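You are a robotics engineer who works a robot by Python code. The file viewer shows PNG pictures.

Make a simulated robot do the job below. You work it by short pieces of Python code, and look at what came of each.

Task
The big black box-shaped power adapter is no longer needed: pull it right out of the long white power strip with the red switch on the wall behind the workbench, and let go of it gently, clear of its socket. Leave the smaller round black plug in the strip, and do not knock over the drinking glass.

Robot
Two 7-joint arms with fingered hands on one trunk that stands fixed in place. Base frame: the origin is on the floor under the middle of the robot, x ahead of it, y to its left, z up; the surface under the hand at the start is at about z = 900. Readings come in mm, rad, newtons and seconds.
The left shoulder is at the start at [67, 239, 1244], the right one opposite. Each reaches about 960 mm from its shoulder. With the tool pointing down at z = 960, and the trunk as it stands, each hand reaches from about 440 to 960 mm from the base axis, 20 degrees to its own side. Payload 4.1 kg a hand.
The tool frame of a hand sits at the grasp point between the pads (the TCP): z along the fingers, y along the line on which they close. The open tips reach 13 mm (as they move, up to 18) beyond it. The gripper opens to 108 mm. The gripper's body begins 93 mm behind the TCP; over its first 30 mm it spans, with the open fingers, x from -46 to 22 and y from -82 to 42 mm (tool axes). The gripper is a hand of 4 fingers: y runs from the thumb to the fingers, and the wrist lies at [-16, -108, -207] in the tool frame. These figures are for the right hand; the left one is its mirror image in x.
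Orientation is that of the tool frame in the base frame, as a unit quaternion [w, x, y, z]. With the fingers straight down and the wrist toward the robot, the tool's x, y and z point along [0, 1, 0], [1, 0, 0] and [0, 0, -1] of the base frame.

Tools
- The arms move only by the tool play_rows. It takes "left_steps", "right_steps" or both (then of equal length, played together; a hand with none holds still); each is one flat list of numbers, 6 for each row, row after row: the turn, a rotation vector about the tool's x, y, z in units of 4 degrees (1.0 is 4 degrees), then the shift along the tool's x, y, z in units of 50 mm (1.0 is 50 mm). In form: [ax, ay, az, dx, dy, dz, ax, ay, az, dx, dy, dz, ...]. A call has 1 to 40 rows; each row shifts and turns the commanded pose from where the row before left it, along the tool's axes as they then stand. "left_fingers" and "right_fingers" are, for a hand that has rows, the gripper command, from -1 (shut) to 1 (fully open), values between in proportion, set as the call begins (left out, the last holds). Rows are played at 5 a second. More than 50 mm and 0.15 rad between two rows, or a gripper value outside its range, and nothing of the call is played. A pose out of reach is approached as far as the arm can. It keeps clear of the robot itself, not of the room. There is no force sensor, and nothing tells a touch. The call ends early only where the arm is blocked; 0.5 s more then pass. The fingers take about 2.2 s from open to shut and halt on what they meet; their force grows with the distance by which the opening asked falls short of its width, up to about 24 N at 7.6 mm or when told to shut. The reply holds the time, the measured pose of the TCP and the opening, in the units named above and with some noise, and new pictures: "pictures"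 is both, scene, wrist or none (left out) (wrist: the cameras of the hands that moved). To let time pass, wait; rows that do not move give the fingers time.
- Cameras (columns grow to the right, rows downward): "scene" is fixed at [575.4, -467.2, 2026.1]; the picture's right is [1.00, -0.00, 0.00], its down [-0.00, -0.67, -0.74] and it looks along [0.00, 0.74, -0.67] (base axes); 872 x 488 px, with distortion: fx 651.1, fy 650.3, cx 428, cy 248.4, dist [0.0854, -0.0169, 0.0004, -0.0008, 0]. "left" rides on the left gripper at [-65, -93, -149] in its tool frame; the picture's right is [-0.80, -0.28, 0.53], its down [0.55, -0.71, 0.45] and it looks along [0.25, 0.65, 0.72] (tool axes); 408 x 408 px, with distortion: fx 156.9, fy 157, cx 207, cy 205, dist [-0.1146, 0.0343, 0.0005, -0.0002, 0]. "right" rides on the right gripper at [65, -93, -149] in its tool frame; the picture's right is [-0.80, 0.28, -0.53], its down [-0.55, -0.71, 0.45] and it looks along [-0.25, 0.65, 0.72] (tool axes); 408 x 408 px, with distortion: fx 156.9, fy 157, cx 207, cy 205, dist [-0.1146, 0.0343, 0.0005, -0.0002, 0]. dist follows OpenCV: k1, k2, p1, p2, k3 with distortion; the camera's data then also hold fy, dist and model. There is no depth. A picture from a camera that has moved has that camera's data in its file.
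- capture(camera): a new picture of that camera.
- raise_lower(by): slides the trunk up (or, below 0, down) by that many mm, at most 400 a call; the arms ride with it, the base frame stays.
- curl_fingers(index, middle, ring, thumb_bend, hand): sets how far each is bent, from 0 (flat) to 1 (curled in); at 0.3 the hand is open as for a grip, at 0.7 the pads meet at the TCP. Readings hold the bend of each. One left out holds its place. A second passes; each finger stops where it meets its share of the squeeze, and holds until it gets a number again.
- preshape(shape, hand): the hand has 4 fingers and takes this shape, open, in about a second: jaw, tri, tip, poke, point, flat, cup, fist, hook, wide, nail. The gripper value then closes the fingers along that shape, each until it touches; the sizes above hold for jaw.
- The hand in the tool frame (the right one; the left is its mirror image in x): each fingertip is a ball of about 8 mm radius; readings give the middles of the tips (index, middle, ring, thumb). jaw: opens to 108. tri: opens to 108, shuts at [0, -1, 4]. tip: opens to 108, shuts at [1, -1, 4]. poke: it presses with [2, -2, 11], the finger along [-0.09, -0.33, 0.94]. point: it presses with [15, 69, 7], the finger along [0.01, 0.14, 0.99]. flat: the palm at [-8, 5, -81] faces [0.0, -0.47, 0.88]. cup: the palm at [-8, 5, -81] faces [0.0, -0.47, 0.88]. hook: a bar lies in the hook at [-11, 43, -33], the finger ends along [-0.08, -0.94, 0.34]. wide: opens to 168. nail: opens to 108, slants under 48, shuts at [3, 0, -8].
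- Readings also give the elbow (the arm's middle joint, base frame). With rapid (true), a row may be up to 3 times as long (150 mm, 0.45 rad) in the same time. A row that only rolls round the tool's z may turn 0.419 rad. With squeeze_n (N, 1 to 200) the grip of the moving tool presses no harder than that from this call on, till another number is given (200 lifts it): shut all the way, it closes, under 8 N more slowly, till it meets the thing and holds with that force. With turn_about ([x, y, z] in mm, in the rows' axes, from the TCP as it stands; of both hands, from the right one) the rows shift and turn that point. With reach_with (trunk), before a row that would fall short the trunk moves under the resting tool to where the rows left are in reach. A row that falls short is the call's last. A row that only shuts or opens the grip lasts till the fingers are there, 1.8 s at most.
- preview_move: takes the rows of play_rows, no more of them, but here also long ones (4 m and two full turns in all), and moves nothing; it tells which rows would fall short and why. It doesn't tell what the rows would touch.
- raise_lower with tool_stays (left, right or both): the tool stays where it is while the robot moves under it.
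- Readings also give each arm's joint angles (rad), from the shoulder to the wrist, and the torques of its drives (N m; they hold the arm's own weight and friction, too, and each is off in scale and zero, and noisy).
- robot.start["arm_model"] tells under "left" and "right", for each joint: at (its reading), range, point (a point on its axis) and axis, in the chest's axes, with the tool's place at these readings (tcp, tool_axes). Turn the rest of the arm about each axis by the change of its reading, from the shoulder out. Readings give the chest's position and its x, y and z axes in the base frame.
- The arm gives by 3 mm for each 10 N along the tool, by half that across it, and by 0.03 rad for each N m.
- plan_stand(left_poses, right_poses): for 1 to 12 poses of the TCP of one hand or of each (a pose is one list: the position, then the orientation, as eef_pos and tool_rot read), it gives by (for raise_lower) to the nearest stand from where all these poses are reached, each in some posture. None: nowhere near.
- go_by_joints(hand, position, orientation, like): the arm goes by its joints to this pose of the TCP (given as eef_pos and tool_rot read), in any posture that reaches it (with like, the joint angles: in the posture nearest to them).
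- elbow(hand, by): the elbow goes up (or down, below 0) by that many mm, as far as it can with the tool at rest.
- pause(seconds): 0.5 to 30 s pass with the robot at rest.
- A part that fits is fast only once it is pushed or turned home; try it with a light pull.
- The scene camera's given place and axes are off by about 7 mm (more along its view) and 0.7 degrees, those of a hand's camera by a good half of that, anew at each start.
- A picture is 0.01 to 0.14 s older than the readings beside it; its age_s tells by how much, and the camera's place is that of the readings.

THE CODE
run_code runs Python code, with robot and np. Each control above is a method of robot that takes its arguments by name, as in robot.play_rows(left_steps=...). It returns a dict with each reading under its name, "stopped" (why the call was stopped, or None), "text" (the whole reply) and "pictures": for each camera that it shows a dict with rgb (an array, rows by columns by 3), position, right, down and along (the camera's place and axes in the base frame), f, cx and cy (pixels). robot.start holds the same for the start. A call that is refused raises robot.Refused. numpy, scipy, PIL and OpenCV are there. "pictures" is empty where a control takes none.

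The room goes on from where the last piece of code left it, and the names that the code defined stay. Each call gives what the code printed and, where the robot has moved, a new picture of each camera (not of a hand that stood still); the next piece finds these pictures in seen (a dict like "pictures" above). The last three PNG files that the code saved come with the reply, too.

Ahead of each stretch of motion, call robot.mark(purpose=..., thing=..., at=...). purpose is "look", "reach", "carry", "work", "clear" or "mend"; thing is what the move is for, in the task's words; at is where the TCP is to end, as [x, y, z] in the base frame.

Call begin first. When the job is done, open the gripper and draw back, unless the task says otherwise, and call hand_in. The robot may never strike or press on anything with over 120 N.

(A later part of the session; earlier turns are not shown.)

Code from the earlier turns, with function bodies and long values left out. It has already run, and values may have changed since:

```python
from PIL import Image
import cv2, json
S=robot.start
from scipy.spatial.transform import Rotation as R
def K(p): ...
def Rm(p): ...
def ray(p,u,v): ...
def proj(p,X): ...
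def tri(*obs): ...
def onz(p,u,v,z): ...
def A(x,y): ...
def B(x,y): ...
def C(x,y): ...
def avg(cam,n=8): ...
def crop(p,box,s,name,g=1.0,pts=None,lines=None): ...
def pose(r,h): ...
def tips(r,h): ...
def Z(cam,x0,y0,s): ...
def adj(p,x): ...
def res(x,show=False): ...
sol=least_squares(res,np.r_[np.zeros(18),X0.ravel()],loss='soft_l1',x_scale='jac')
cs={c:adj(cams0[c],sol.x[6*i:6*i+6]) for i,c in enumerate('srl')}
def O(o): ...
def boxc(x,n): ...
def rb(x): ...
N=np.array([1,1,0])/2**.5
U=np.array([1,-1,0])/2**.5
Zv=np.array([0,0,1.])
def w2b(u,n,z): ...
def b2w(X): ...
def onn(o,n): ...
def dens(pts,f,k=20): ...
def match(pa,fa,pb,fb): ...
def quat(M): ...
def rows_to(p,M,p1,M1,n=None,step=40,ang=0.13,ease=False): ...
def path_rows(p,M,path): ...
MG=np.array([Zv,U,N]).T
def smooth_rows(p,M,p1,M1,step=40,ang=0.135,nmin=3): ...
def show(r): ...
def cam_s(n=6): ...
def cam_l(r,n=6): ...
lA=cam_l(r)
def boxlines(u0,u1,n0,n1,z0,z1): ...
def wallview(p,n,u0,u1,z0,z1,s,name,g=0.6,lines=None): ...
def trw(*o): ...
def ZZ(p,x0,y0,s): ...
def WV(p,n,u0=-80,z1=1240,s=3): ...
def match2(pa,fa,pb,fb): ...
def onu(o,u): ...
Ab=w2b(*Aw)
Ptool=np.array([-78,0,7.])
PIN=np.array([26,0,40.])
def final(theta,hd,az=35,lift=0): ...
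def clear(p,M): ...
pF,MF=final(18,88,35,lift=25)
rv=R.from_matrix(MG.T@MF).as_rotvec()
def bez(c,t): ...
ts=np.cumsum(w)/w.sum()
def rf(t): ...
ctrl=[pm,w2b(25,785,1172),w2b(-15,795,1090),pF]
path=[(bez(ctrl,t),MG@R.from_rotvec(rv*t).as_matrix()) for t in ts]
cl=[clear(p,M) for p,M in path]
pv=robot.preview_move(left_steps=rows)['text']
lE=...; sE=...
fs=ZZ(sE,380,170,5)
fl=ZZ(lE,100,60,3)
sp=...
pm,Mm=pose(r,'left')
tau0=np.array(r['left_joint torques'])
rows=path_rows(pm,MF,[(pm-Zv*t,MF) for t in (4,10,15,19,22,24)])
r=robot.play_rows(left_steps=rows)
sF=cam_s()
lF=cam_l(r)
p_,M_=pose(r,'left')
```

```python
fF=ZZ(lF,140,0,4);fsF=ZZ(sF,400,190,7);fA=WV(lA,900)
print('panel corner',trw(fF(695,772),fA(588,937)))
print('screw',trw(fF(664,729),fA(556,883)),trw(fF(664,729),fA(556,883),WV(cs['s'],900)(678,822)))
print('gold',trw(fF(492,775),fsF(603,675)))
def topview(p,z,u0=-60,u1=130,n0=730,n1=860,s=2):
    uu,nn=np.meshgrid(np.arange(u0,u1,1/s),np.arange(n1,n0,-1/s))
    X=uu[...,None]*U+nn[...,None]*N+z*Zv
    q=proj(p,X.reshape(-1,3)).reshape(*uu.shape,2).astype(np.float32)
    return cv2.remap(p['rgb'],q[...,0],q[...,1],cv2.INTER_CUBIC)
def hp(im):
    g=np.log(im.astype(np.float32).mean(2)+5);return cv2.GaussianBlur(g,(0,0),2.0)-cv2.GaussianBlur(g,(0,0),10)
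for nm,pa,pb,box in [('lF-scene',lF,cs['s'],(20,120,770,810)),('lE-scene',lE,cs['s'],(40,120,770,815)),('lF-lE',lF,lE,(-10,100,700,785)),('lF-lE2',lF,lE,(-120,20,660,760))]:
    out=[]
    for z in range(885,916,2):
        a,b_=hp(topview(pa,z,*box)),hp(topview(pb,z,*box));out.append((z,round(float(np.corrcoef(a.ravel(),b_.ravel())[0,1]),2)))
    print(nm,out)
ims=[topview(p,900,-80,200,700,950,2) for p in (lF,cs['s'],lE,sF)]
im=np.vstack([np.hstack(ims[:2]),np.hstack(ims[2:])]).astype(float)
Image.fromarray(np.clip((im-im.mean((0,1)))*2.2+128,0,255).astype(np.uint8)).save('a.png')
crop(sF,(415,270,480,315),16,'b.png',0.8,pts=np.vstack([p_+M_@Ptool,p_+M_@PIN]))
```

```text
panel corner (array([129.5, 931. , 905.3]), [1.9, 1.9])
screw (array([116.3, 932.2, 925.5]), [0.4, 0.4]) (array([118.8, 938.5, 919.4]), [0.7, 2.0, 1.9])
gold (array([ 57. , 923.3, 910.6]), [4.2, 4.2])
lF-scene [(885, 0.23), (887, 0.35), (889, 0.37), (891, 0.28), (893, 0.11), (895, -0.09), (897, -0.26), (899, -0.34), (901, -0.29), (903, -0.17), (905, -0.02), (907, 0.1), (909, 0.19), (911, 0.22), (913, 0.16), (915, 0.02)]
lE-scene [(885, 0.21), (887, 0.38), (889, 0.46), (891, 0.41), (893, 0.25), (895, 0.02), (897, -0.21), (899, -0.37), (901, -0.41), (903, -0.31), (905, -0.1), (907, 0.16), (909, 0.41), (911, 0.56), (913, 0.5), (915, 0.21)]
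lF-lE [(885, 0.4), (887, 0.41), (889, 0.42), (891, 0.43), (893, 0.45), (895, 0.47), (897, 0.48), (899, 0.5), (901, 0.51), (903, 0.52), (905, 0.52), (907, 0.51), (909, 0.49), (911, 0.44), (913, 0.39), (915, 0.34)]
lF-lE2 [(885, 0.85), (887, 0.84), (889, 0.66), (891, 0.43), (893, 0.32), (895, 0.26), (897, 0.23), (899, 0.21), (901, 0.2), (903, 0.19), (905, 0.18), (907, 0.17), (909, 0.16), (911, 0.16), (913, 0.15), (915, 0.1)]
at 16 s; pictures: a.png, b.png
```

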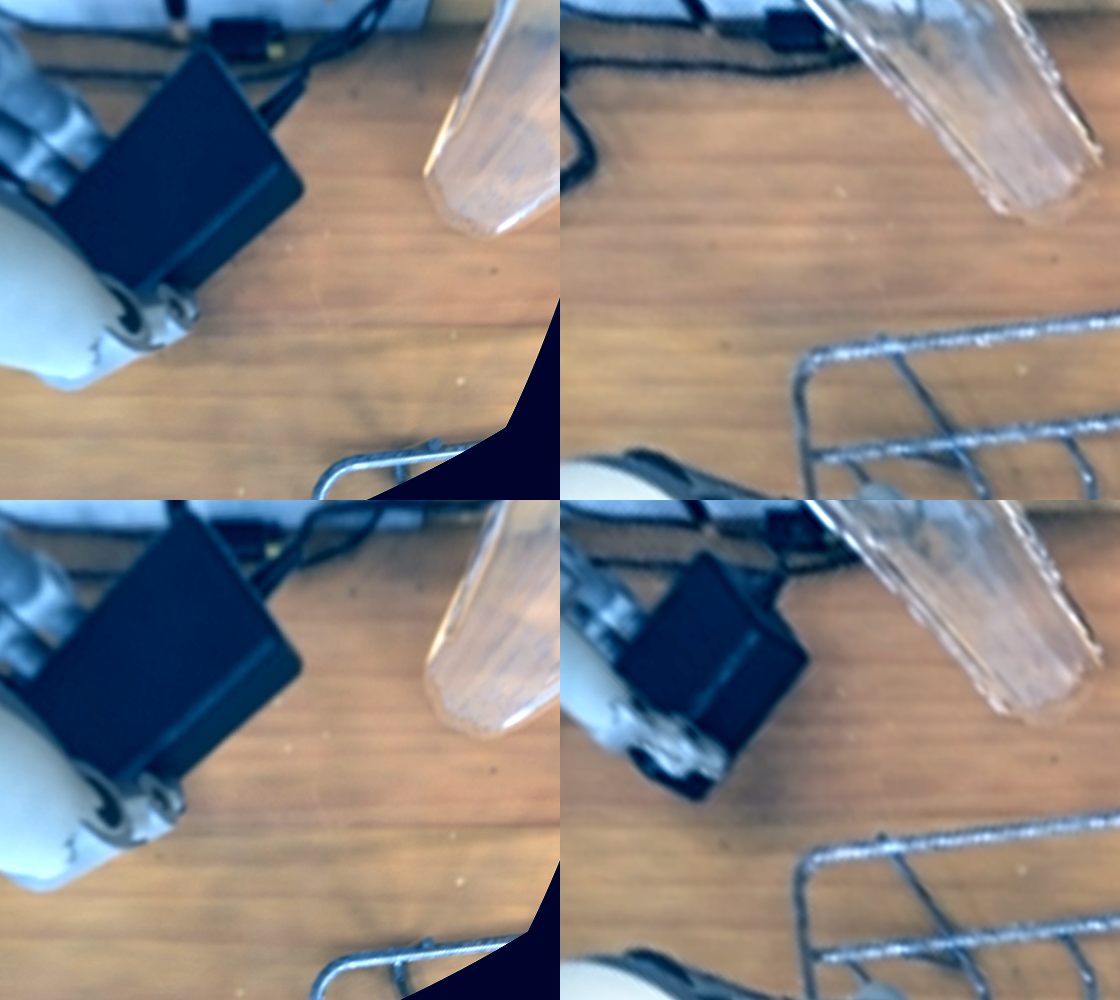

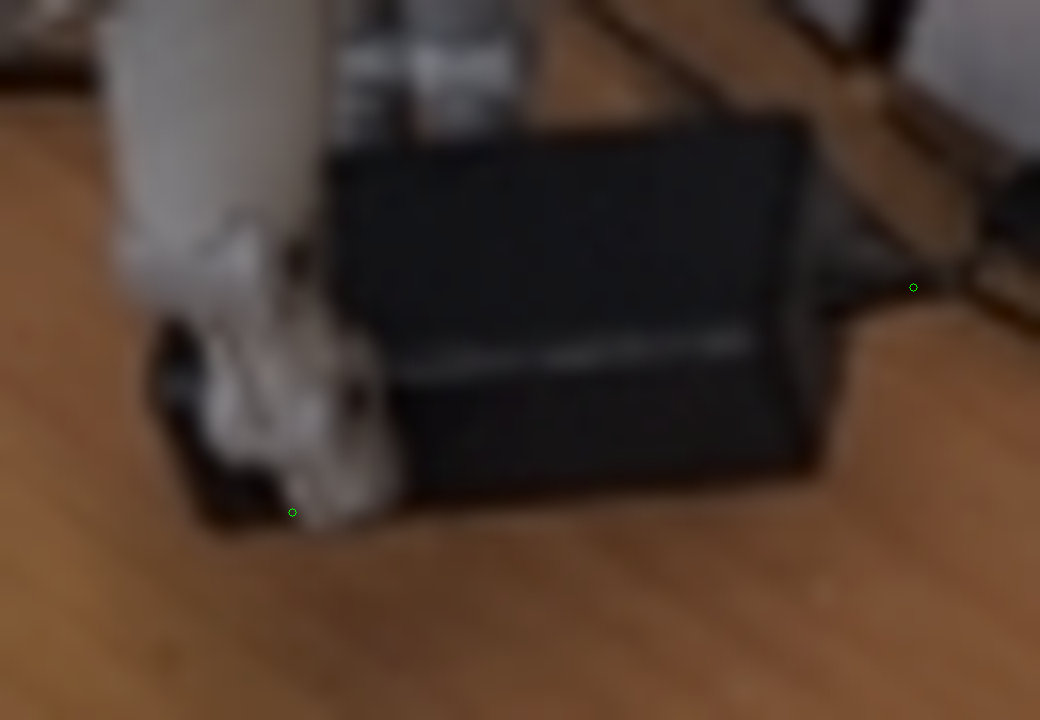

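```python
pm,Mm=pose(r,'left');tau0=np.array(r['left_joint torques'])
piv=pm+MF@PIN
path=[]
for t in (0.2,0.5,0.8,1.0):
    M=final(18-5*t,88,35)[1];path.append((piv-2.5*t*Zv-M@PIN,M))
print(clear(*path[-1]),b2w(path[-1][0]))
rows=path_rows(pm,MF,path)
pv=robot.preview_move(left_steps=rows)['text'];print(pv)
if 'every row is in reach' in pv:
    robot.mark(purpose='carry',thing='big black power adapter',at=[float(x) for x in path[-1][0]])
    r=robot.play_rows(left_steps=rows);MF2=path[-1][1]
    show(r);print(r['left_bend'],np.array(r['left_joint torques'])-tau0)
    sG=cam_s();lG=cam_l(r)
    p_,M_=pose(r,'left');print('pin',b2w(p_+M_@PIN))
    crop(sG,(400,190,540,330),7,'a.png',0.6,pts=np.vstack([p_+M_@Ptool,p_+M_@PIN]),lines=[[Ab,p_+M_@Ptool]])
    crop(lG,(140,0,408,310),4,'b.png',0.6,pts=np.vstack([p_+M_@Ptool,p_+M_@PIN]),lines=[np.linspace(p_+M_@Ptool,Ab,10)[:6]])
```

```text
({'glass': (51, 'ad'), 'thick': (28, 'fing'), 'rack': (49, 'thumb'), 'wall': (22, 'ad'), 'bench': (-5, 'ad')}, 266) [  8.8 819.6 943.2]
every row is in reach
left fingertips at the last pose, as now bent (base frame): [[600.0, 600.0, 941.0], [583.0, 603.0, 937.0], [565.0, 607.0, 938.0], [578.0, 543.0, 940.0]]
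stopped None t 17.5 tcp(w) [  9.1 820.1 943.4] width 38.2
axes(w) [[-0.801, -0.554, -0.227], [-0.57, 0.822, 0.004], [0.184, 0.133, -0.974]]
tips(w) [[1.0, 849.7, 940.7], [-13.9, 840.0, 936.3], [-29.0, 829.5, 937.7], [24.6, 793.4, 939.0]] tool [[-9.4, 28.9, 5.1], [9.0, 29.4, 5.3], [26.6, 29.4, -0.2], [3.3, -30.8, 3.6]]
q [-1.147, 2.548, 0.278, 1.871, 0.908, -0.735, 2.854] tau [17.0, 0.76, 3.06, -3.15, -0.61, -0.84, 0.09] elbow [288.8, 492.0, 1412.0] chest [5.2, 2.0, 1242.9]
[0.54, 0.54, 0.54, 0.55] [ 1.95 -0.04 -1.23 -0.35 -0.02  0.1   0.06]
pin [ -4.4 811.  898.5]
at 18 s; pictures: scene, left, a.png, b.png
```

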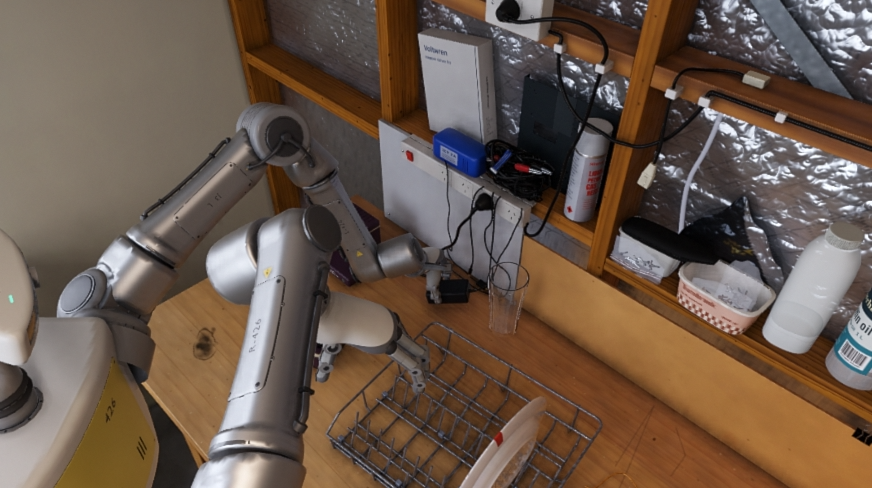

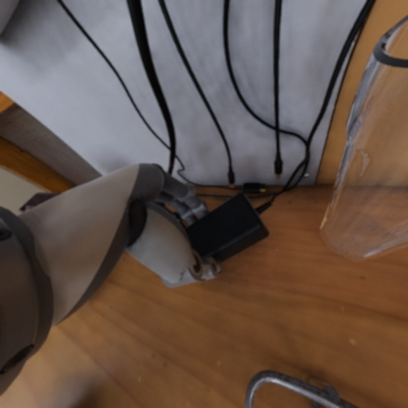

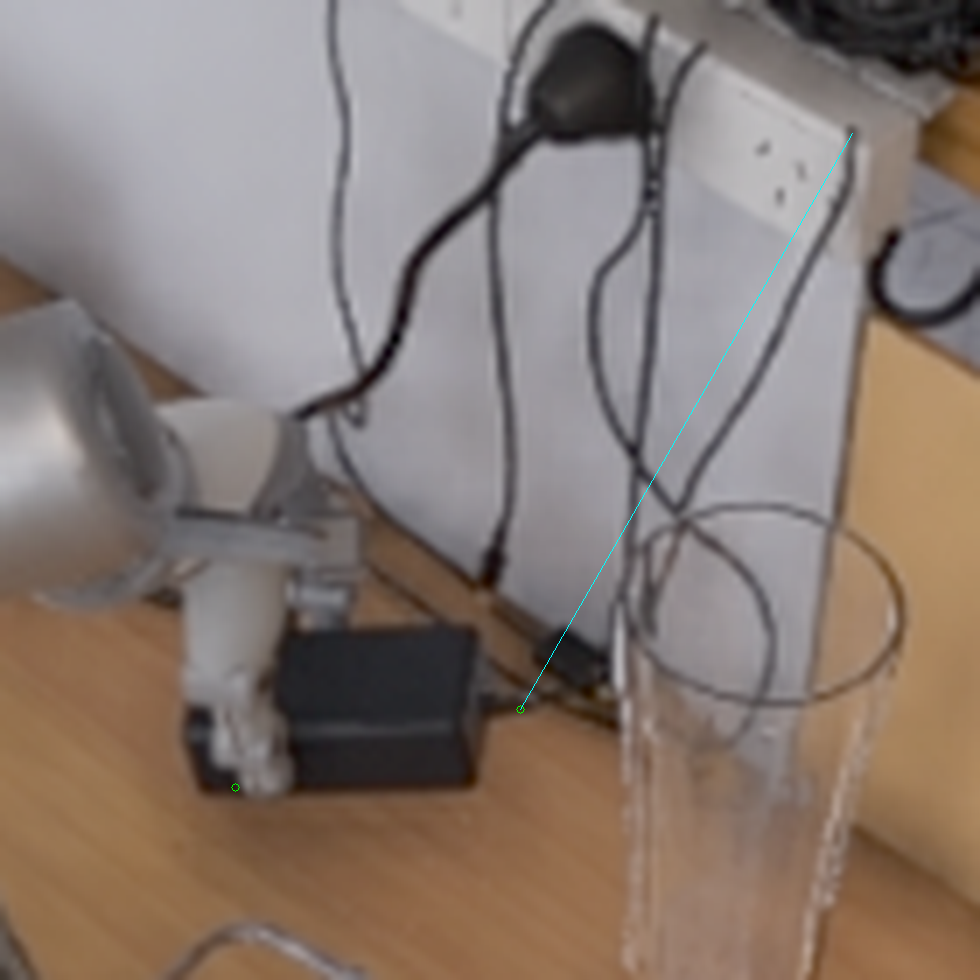

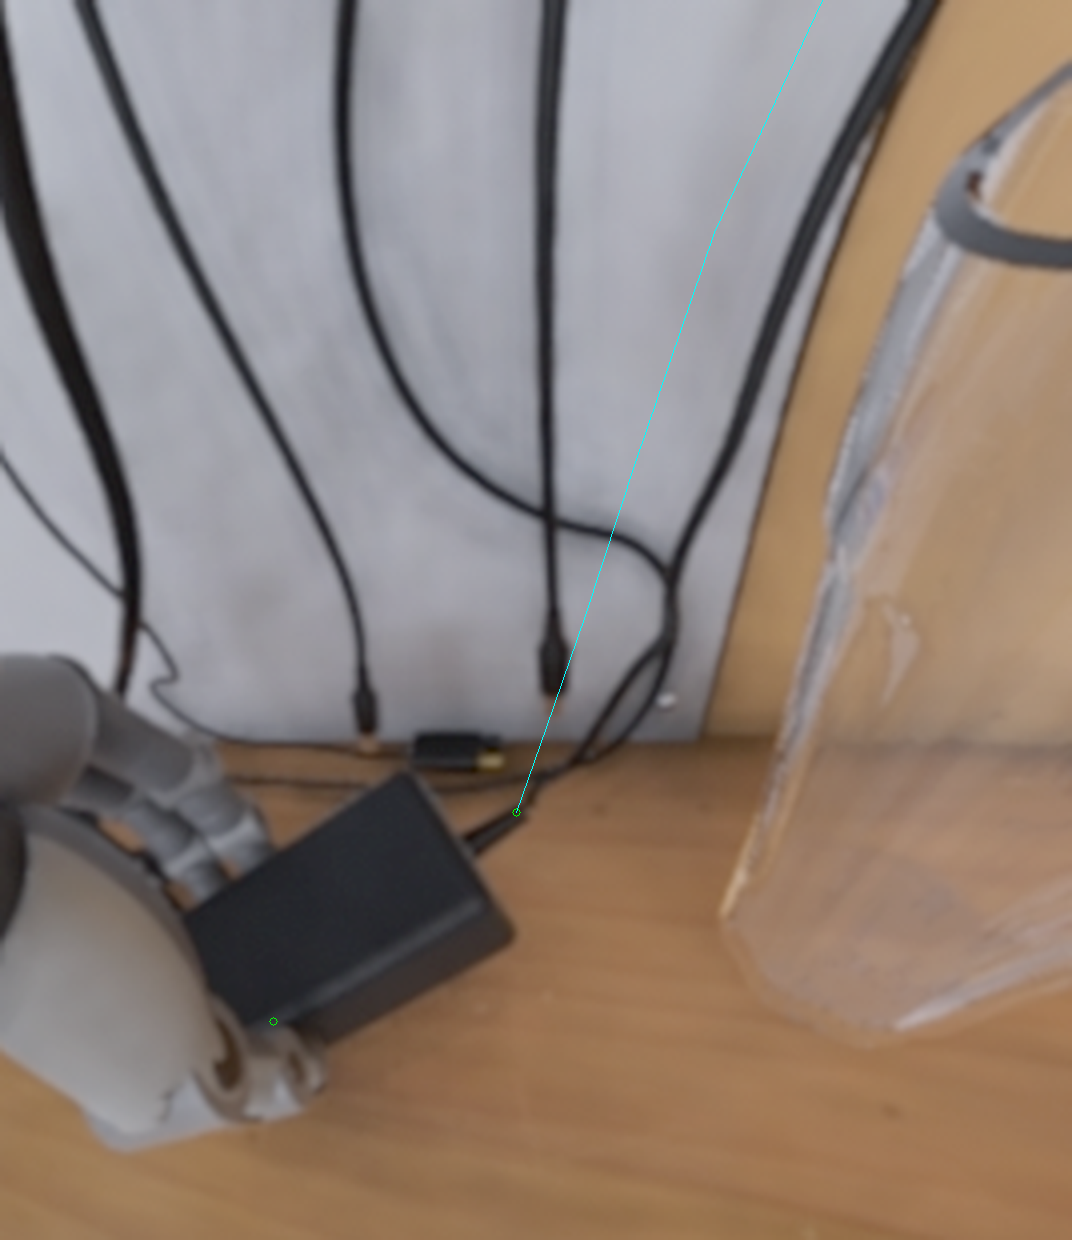

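```python
pm,Mm=pose(r,'left');tau0=np.array(r['left_joint torques'])
hdir=np.cos(np.radians(35))*U+np.sin(np.radians(35))*N
d=-4*Zv+2*hdir
robot.mark(purpose='carry',thing='big black power adapter',at=[float(x) for x in pm+d])
r=robot.play_rows(left_steps=path_rows(pm,MF2,[(pm+d*t,MF2) for t in (0.5,1)]))
show(r);print(r['left_bend'],np.array(r['left_joint torques'])-tau0,'moved',pose(r,'left')[0]-pm,'asked',d)
sH=cam_s();lH=cam_l(r)
p_,M_=pose(r,'left');print('pin',b2w(p_+M_@PIN))
crop(sH,(400,190,540,330),7,'a.png',0.6,pts=np.vstack([p_+M_@Ptool,p_+M_@PIN]),lines=[[Ab,p_+M_@Ptool]])
crop(lH,(140,0,408,310),4,'b.png',0.6,pts=np.vstack([p_+M_@Ptool,p_+M_@PIN]),lines=[np.linspace(p_+M_@Ptool,Ab,10)[:6]])
df=dict(lH);df['rgb']=np.clip(128+3*(lH['rgb'].astype(float)-lG['rgb']),0,255).astype(np.uint8);crop(df,(160,150,320,310),5,'c.png')
```

```text
stopped None t 18.4 tcp(w) [ 10.  818.8 943. ] width 38.2
axes(w) [[-0.798, -0.557, -0.229], [-0.574, 0.819, 0.006], [0.184, 0.136, -0.973]]
tips(w) [[1.8, 848.4, 940.4], [-13.1, 838.5, 936.0], [-28.2, 828.0, 937.3], [25.7, 792.2, 938.6]] tool [[-9.4, 28.9, 5.1], [9.0, 29.4, 5.3], [26.6, 29.4, -0.2], [3.3, -30.8, 3.6]]
q [-1.152, 2.55, 0.279, 1.869, 0.906, -0.733, 2.857] tau [16.03, 0.73, 3.59, -3.84, -0.53, -0.8, 0.06] elbow [290.6, 493.3, 1411.7] chest [5.1, 2.0, 1242.9]
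[0.54, 0.54, 0.54, 0.55] [-0.97 -0.03  0.53 -0.69  0.08  0.04 -0.03] moved [-0.3 -1.6 -0.4] asked [ 1.96961551 -0.34729636 -4.        ]
pin [ -3.4 809.7 898.1]
at 18 s; pictures: scene, a.png, b.png, c.png
```

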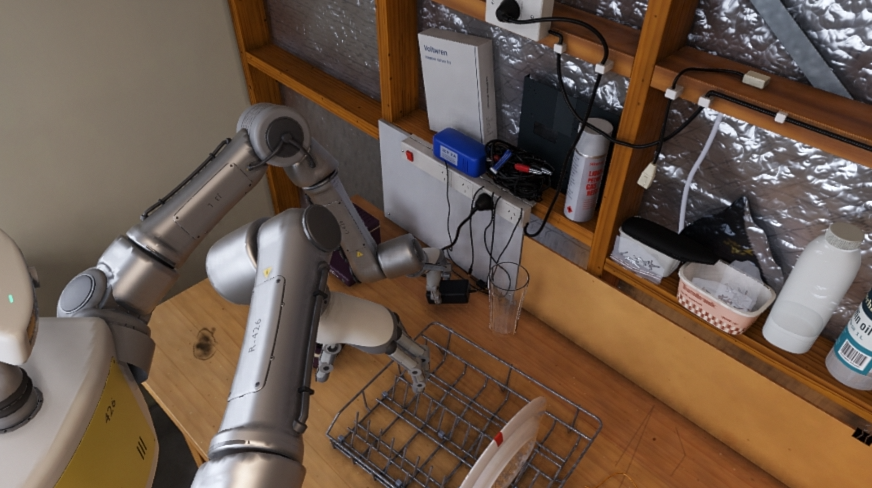

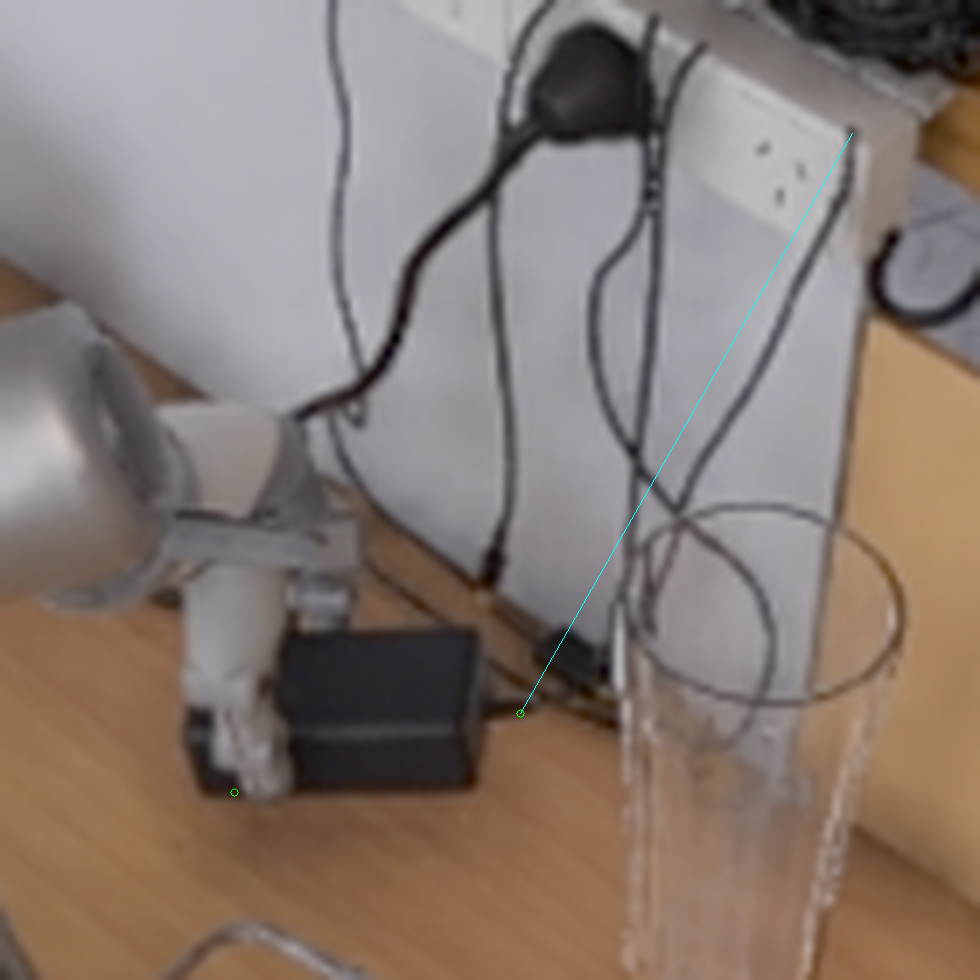

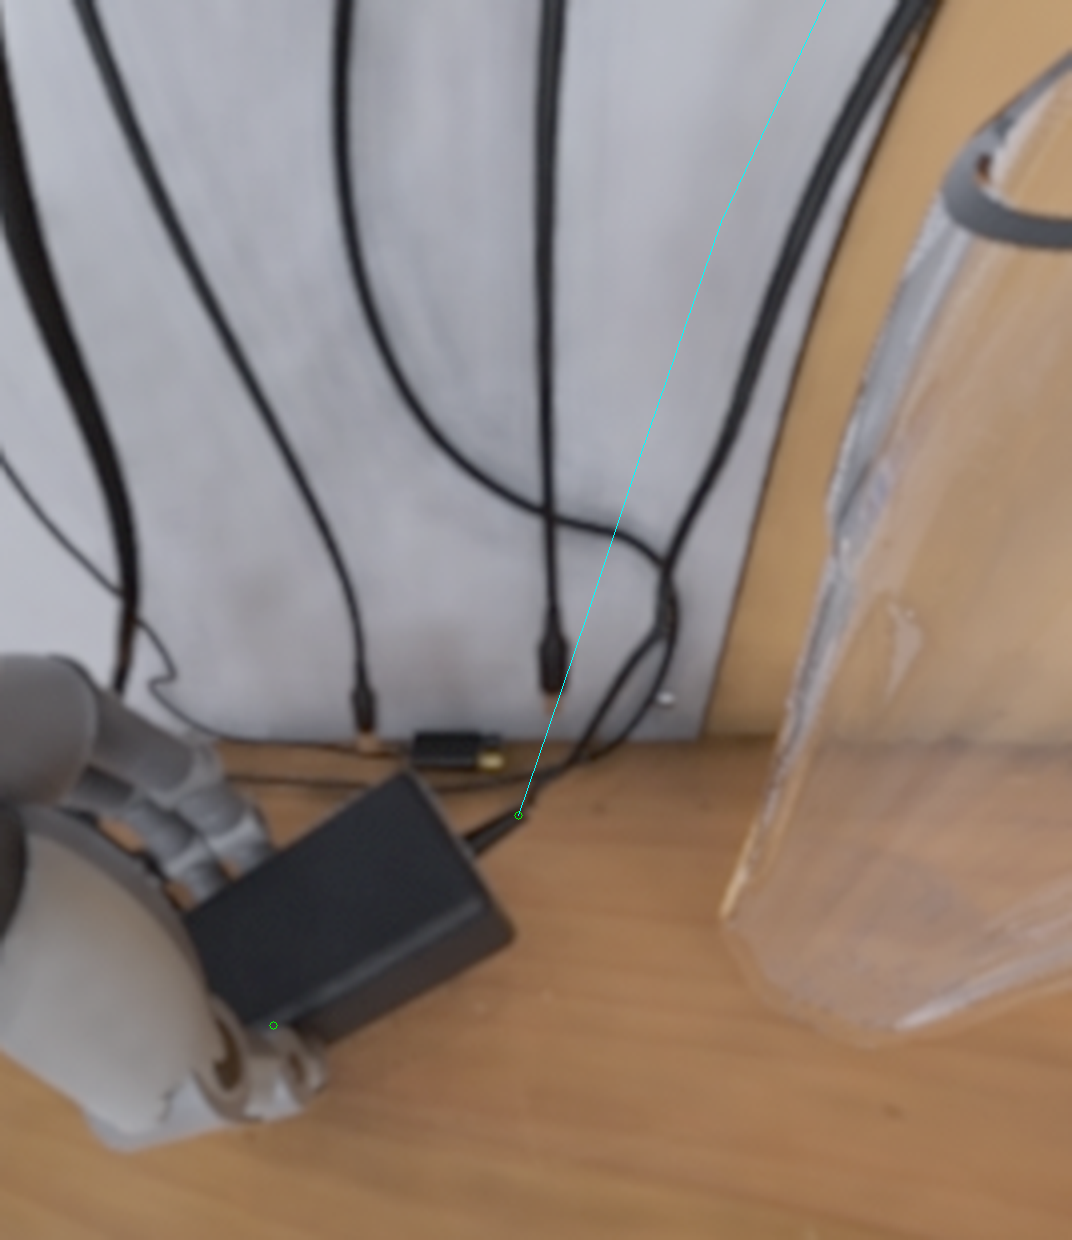

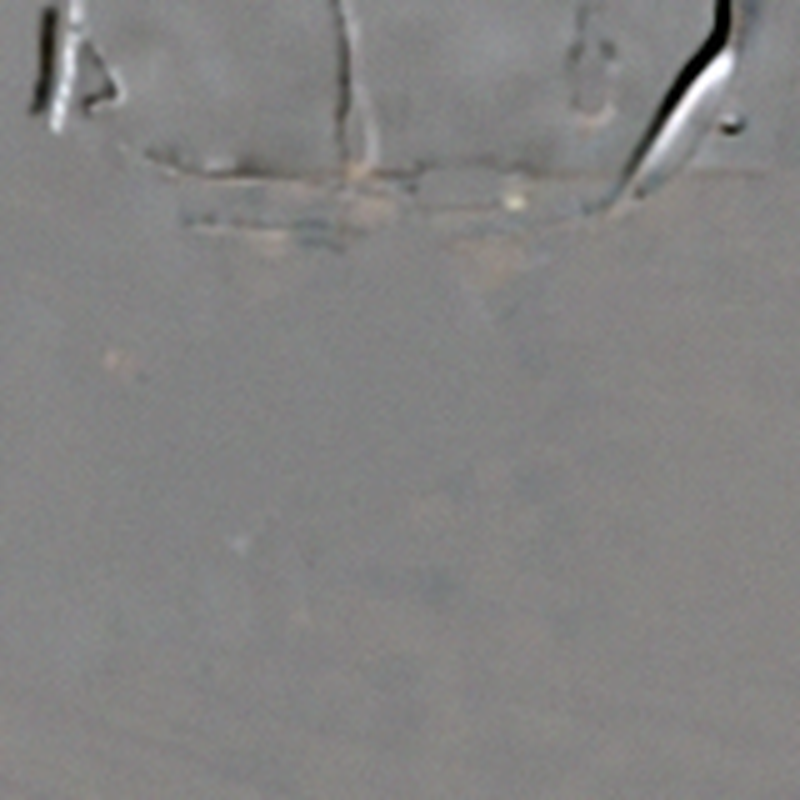

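```python
am=S['arm_model']['left']
def fk(q):
    Rr=np.eye(3);t=np.zeros(3);ax=[];pt=[]
    for i in range(7):
        a=Rr@np.array(am['axis'][i]);p=Rr@np.array(am['point'][i])+t
        ax.append(a);pt.append(p)
        Q=R.from_rotvec(a/np.linalg.norm(a)*(q[i]-am['at'][i])).as_matrix()
        Rr=Q@Rr;t=Q@(t-p)+p
    tcp=Rr@np.array(am['tcp'])+t
    J=np.array([np.r_[np.cross(a,tcp-p),a] for a,p in zip(ax,pt)]).T
    return tcp,J
q=np.array(r['left_joint angles']);tcp,J=fk(q)
print('torque for 10 N up',-(J[:3].T@np.array([0,0,10.]))/1000)
print('F from dtau',np.linalg.lstsq(-J[:3].T/1000,np.array(r['left_joint torques'])-tau0,rcond=None)[0])
pm,Mm=pose(r,'left')
for dz in (2,5,10,20):
    print(dz,robot.preview_move(left_steps=path_rows(pm,MF2,[(pm-dz*Zv,MF2)]))['text'])
print(r['text'])
```

```text
torque for 10 N up [-4.90363715  0.07076696 -1.62713884  2.64311333  0.58223391  0.84237129
 -0.18499309]
F from dtau [-3.91581028 -1.56177888  4.33639622]
2 every row is in reach
left fingertips at the last pose, as now bent (base frame): [[601.0, 599.0, 937.0], [583.0, 603.0, 933.0], [565.0, 607.0, 934.0], [578.0, 542.0, 937.0]]
5 left hand would fall short: row 1 (row 1: joint 1, 2 at its end (1 is at the shoulder); short by 4.0 mm and 0.0 rad; another posture of the arm reaches the last pose; with reach_with the robot looks for a place from which the rows are in reach)
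left fingertips at the last pose, as now bent (base frame): [[601.0, 599.0, 934.0], [583.0, 603.0, 930.0], [565.0, 607.0, 931.0], [578.0, 542.0, 933.0]]
10 left hand would fall short: row 1 (row 1: joint 1, 2 at its end (1 is at the shoulder); short by 9.0 mm and 0.0 rad; another posture of the arm reaches the last pose; with reach_with the robot looks for a place from which the rows are in reach)
left fingertips at the last pose, as now bent (base frame): [[601.0, 599.0, 929.0], [583.0, 603.0, 925.0], [565.0, 607.0, 926.0], [578.0, 542.0, 929.0]]
20 left hand would fall short: row 1 (row 1: joint 1, 2 at its end (1 is at the shoulder); short by 19.0 mm and 0.0 rad; another posture of the arm reaches the last pose; with reach_with the robot looks for a place from which the rows are in reach)
left fingertips at the last pose, as now bent (base frame): [[601.0, 599.0, 919.0], [583.0, 603.0, 915.0], [565.0, 607.0, 916.0], [578.0, 543.0, 918.0]]
time_s: 18.4
left_eef_pos: [586.0, 571.9, 943.0]
left_tool_rot: [0.115, 0.087, 0.99, -0.007]
left_gripper_width: 38.2
left_shape: jaw
left_bend: [0.54, 0.54, 0.54, 0.55]
left_fingertips: [[-9.4, 28.9, 5.1], [9.0, 29.4, 5.3], [26.6, 29.4, -0.2], [3.3, -30.8, 3.6]]
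left_joint angles: [-1.152, 2.55, 0.279, 1.869, 0.906, -0.733, 2.857]
left_joint torques: [16.03, 0.73, 3.59, -3.84, -0.53, -0.8, 0.06]
left_elbow: [290.6, 493.3, 1411.7]
left hand out of reach, approached as far as the arm can: row 2 (row 2: joint 1, 2 at its end (1 is at the shoulder); short by 3.0 mm and 0.0 rad)
right_eef_pos: [484.7, 49.2, 1339.8]
right_tool_rot: [0.0, 0.707, 0.707, -0.002]
right_gripper_width: 107.5
right_shape: jaw
right_bend: [0.3, 0.3, 0.3, 0.3]
right_fingertips: [[9.5, 60.6, 4.4], [-9.0, 61.7, 5.1], [-27.6, 62.0, 0.3], [-6.7, -61.1, 2.6]]
right_joint angles: [2.115, 0.728, -1.159, 1.689, -1.566, 1.716, -1.712]
right_joint torques: [18.47, 7.05, 8.11, -6.44, -0.02, -0.36, 0.4]
right_elbow: [392.2, -296.7, 1503.6]
left joints allow a turn about the tool's z of: [0.698, 0.0]
trunk travel left (down, up): [-750.0, 190.0]
chest position: [5.1, 2.0, 1242.9]
chest axes: [[1.0, 0.0, -0.0038], [0.0, 1.0, -0.0018], [0.0038, 0.0018, 1.0]]
at 18 s; pictures: scene
```

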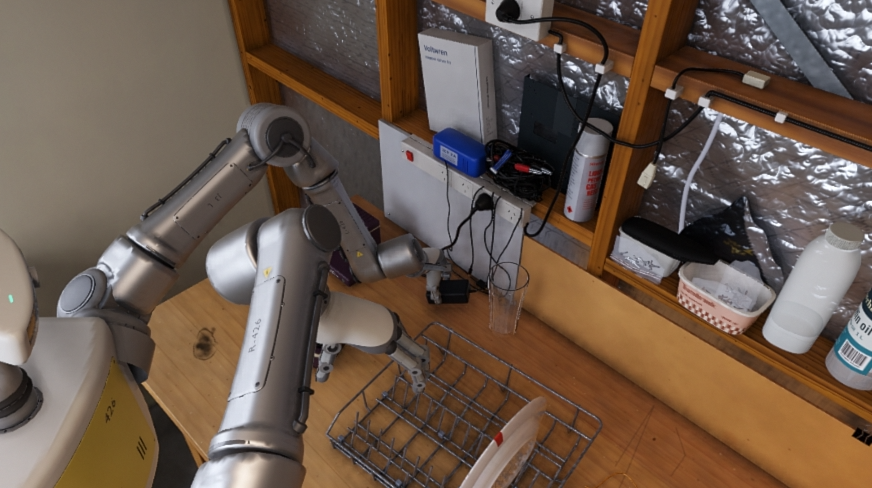

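```python
pm,Mm=pose(r,'left');tau0=np.array(r['left_joint torques'])
robot.mark(purpose='carry',thing='big black power adapter',at=[float(x) for x in pm-5*Zv])
r=robot.raise_lower(by=-5)
show(r);dt=np.array(r['left_joint torques'])-tau0
print(r['left_bend'],dt,'moved',pose(r,'left')[0]-pm,'F',np.linalg.lstsq(-J[:3].T/1000,dt,rcond=None)[0])
sI=cam_s();lI=cam_l(r)
p_,M_=pose(r,'left');print('pin',b2w(p_+M_@PIN))
crop(sI,(400,190,540,330),7,'a.png',0.6,pts=np.vstack([p_+M_@Ptool,p_+M_@PIN]),lines=[[Ab,p_+M_@Ptool]])
crop(lI,(140,0,408,310),4,'b.png',0.6,pts=np.vstack([p_+M_@Ptool,p_+M_@PIN]),lines=[np.linspace(p_+M_@Ptool,Ab,10)[:6]])
df=dict(lI);df['rgb']=np.clip(128+3*(lI['rgb'].astype(float)-lH['rgb']),0,255).astype(np.uint8);crop(df,(160,150,320,310),5,'c.png')
```

```text
stopped None t 19.2 tcp(w) [  9.4 819.6 937.9] width 38.2
axes(w) [[-0.798, -0.557, -0.229], [-0.574, 0.819, 0.006], [0.184, 0.136, -0.973]]
tips(w) [[1.3, 849.2, 935.3], [-13.7, 839.4, 930.9], [-28.7, 828.8, 932.2], [25.1, 793.0, 933.5]] tool [[-9.4, 28.9, 5.1], [9.0, 29.4, 5.3], [26.6, 29.4, -0.2], [3.3, -30.8, 3.6]]
q [-1.157, 2.552, 0.281, 1.866, 0.902, -0.731, 2.862] tau [15.63, 0.42, 4.12, -2.87, -0.53, -0.75, -0.05] elbow [288.2, 495.1, 1406.5] chest [5.3, 3.3, 1240.2]
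[0.54, 0.54, 0.54, 0.55] [-0.4  -0.31  0.53  0.97  0.    0.05 -0.11] moved [ 0.2  1.  -5.1] F [ 1.78702982  1.48361521 -0.56363191]
pin [ -4.  810.6 893. ]
at 19 s; pictures: scene, right, left, a.png, b.png, c.png
```

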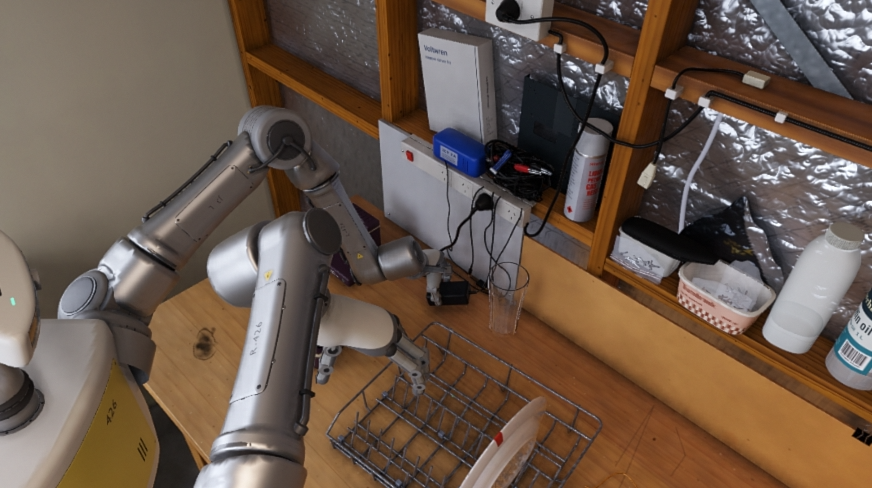

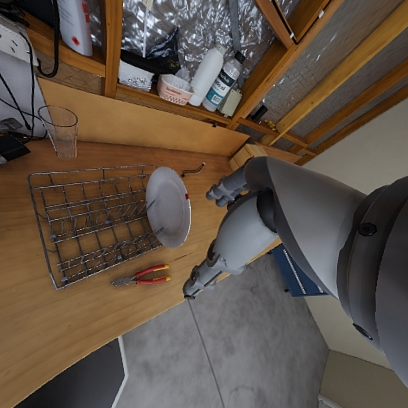

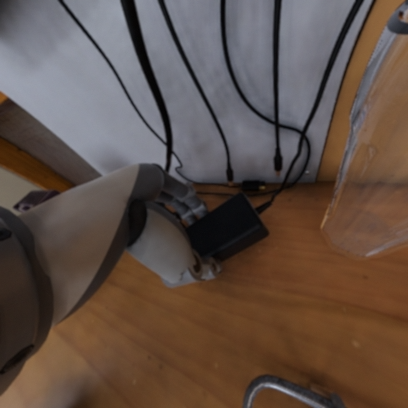

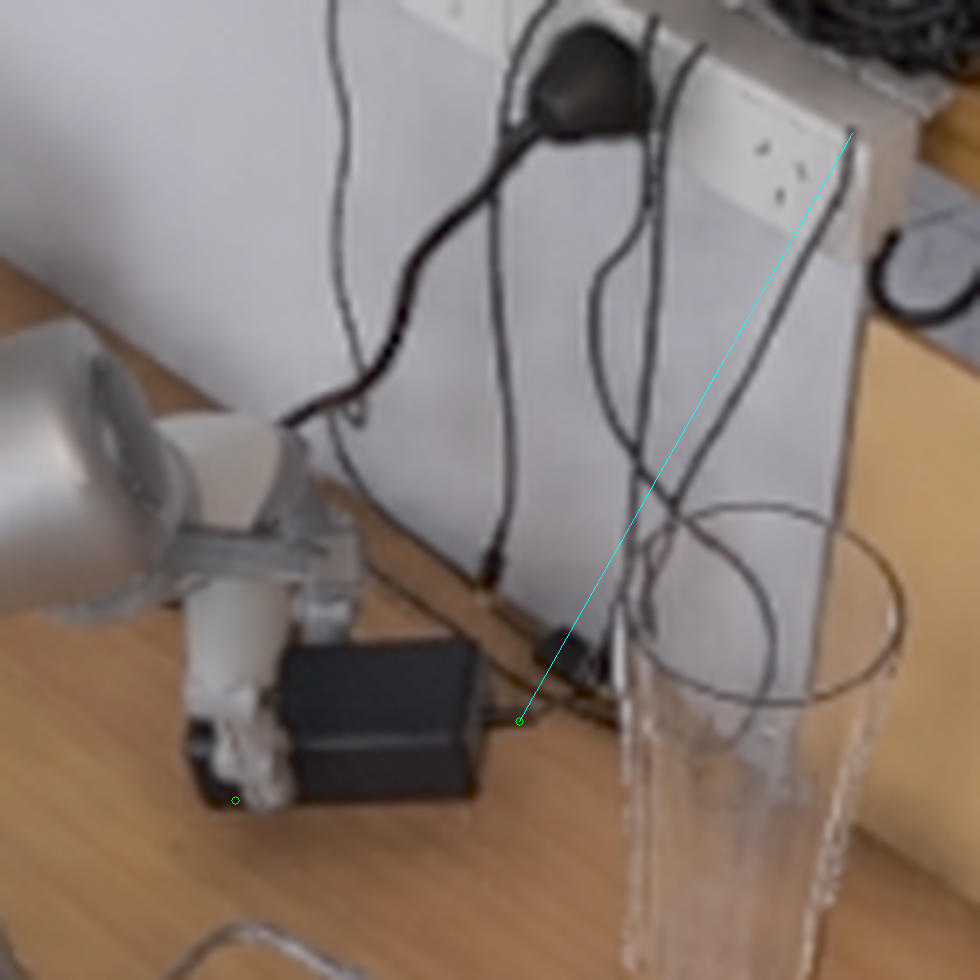

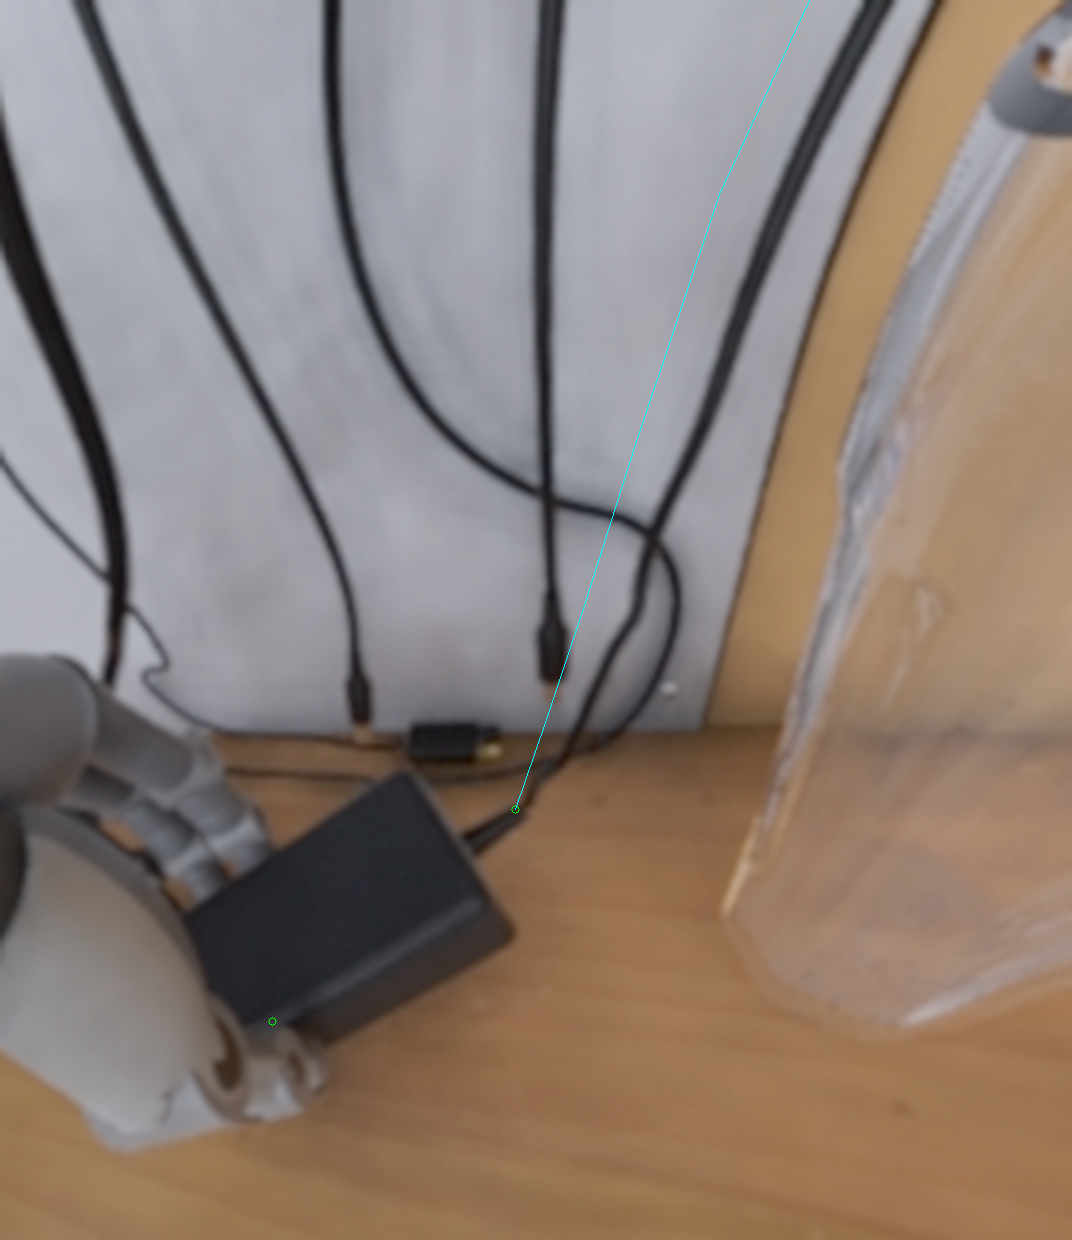

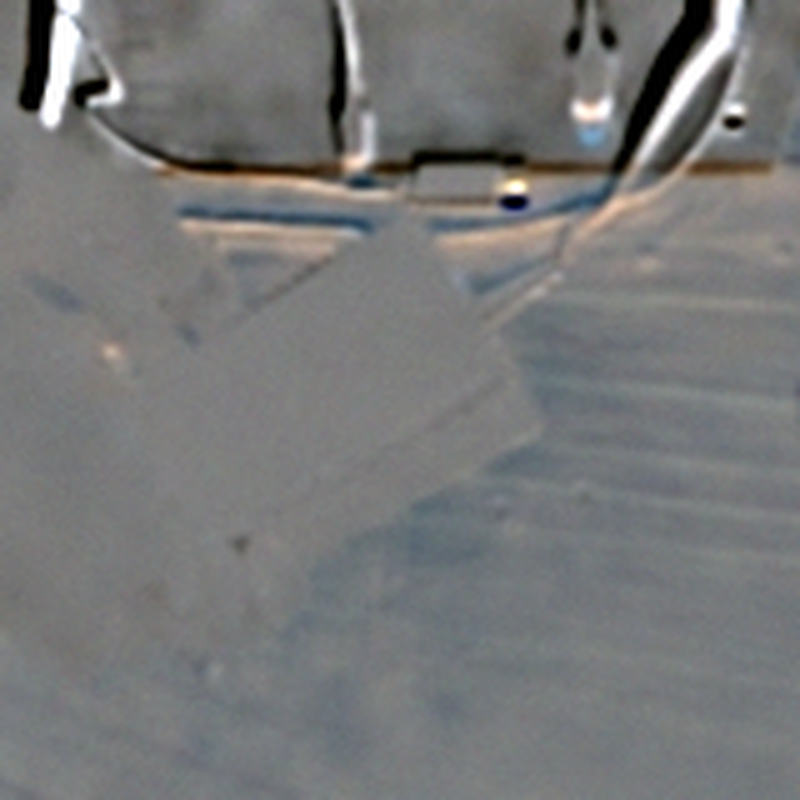

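```python
print('cam',b2w(lI['position']))
rI=adj(avg('right',8),sol.x[6:12])
crop(rI,(0,105,90,185),11,'a.png',0.5,pts=np.vstack([p_+M_@PIN]))
def enh(p,box,s,name,gain=3):
    q=dict(p);f=p['rgb'].astype(np.float32);q['rgb']=np.clip(128+gain*(f-cv2.GaussianBlur(f,(0,0),8)),0,255).astype(np.uint8);crop(q,box,s,name)
sp3=[w2b(151,762,900),w2b(166.5,817,900),w2b(83,832,900),w2b(63,827,900)]
enh(cs['s'],(440,270,540,350),10,'b.png',4)
enh(lI,(230,160,408,380),5,'c.png',4)
print(proj(cs['s'],sp3),proj(lI,sp3),proj(lE,sp3),proj(lA,sp3),proj(cs['l'],sp3),proj(cs['r'],sp3))
```

```text
cam [  86.1  762.6 1094.2]
[[467.86219273 350.63661346]
 [489.90837803 340.67633952]
 [466.639876   316.81016813]
 [458.7652463  313.31537275]] [[356.76034794 340.40819581]
 [364.67423406 274.25151315]
 [276.03068885 247.77521484]
 [258.53431181 249.36505298]] [[335.98129884 332.57213556]
 [345.03574025 281.42639378]
 [274.6719029  257.09820588]
 [259.69808056 257.86110653]] [[ 550.53126429 -103.74369735]
 [ 394.07955855   71.18122271]
 [ 621.18484976   72.48455427]
 [ 919.40519329   17.65111886]] [[266.81516844 210.15645228]
 [254.63961473 205.05312057]
 [245.50898487 223.12251877]
 [245.18221489 227.98946717]] [[ 64.54390101 178.63941983]
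 [ 68.84545841 166.06608888]
 [ 36.85887012 161.76001916]
 [ 27.76597564 162.54761939]]
at 19 s; pictures: a.png, b.png, c.png
```

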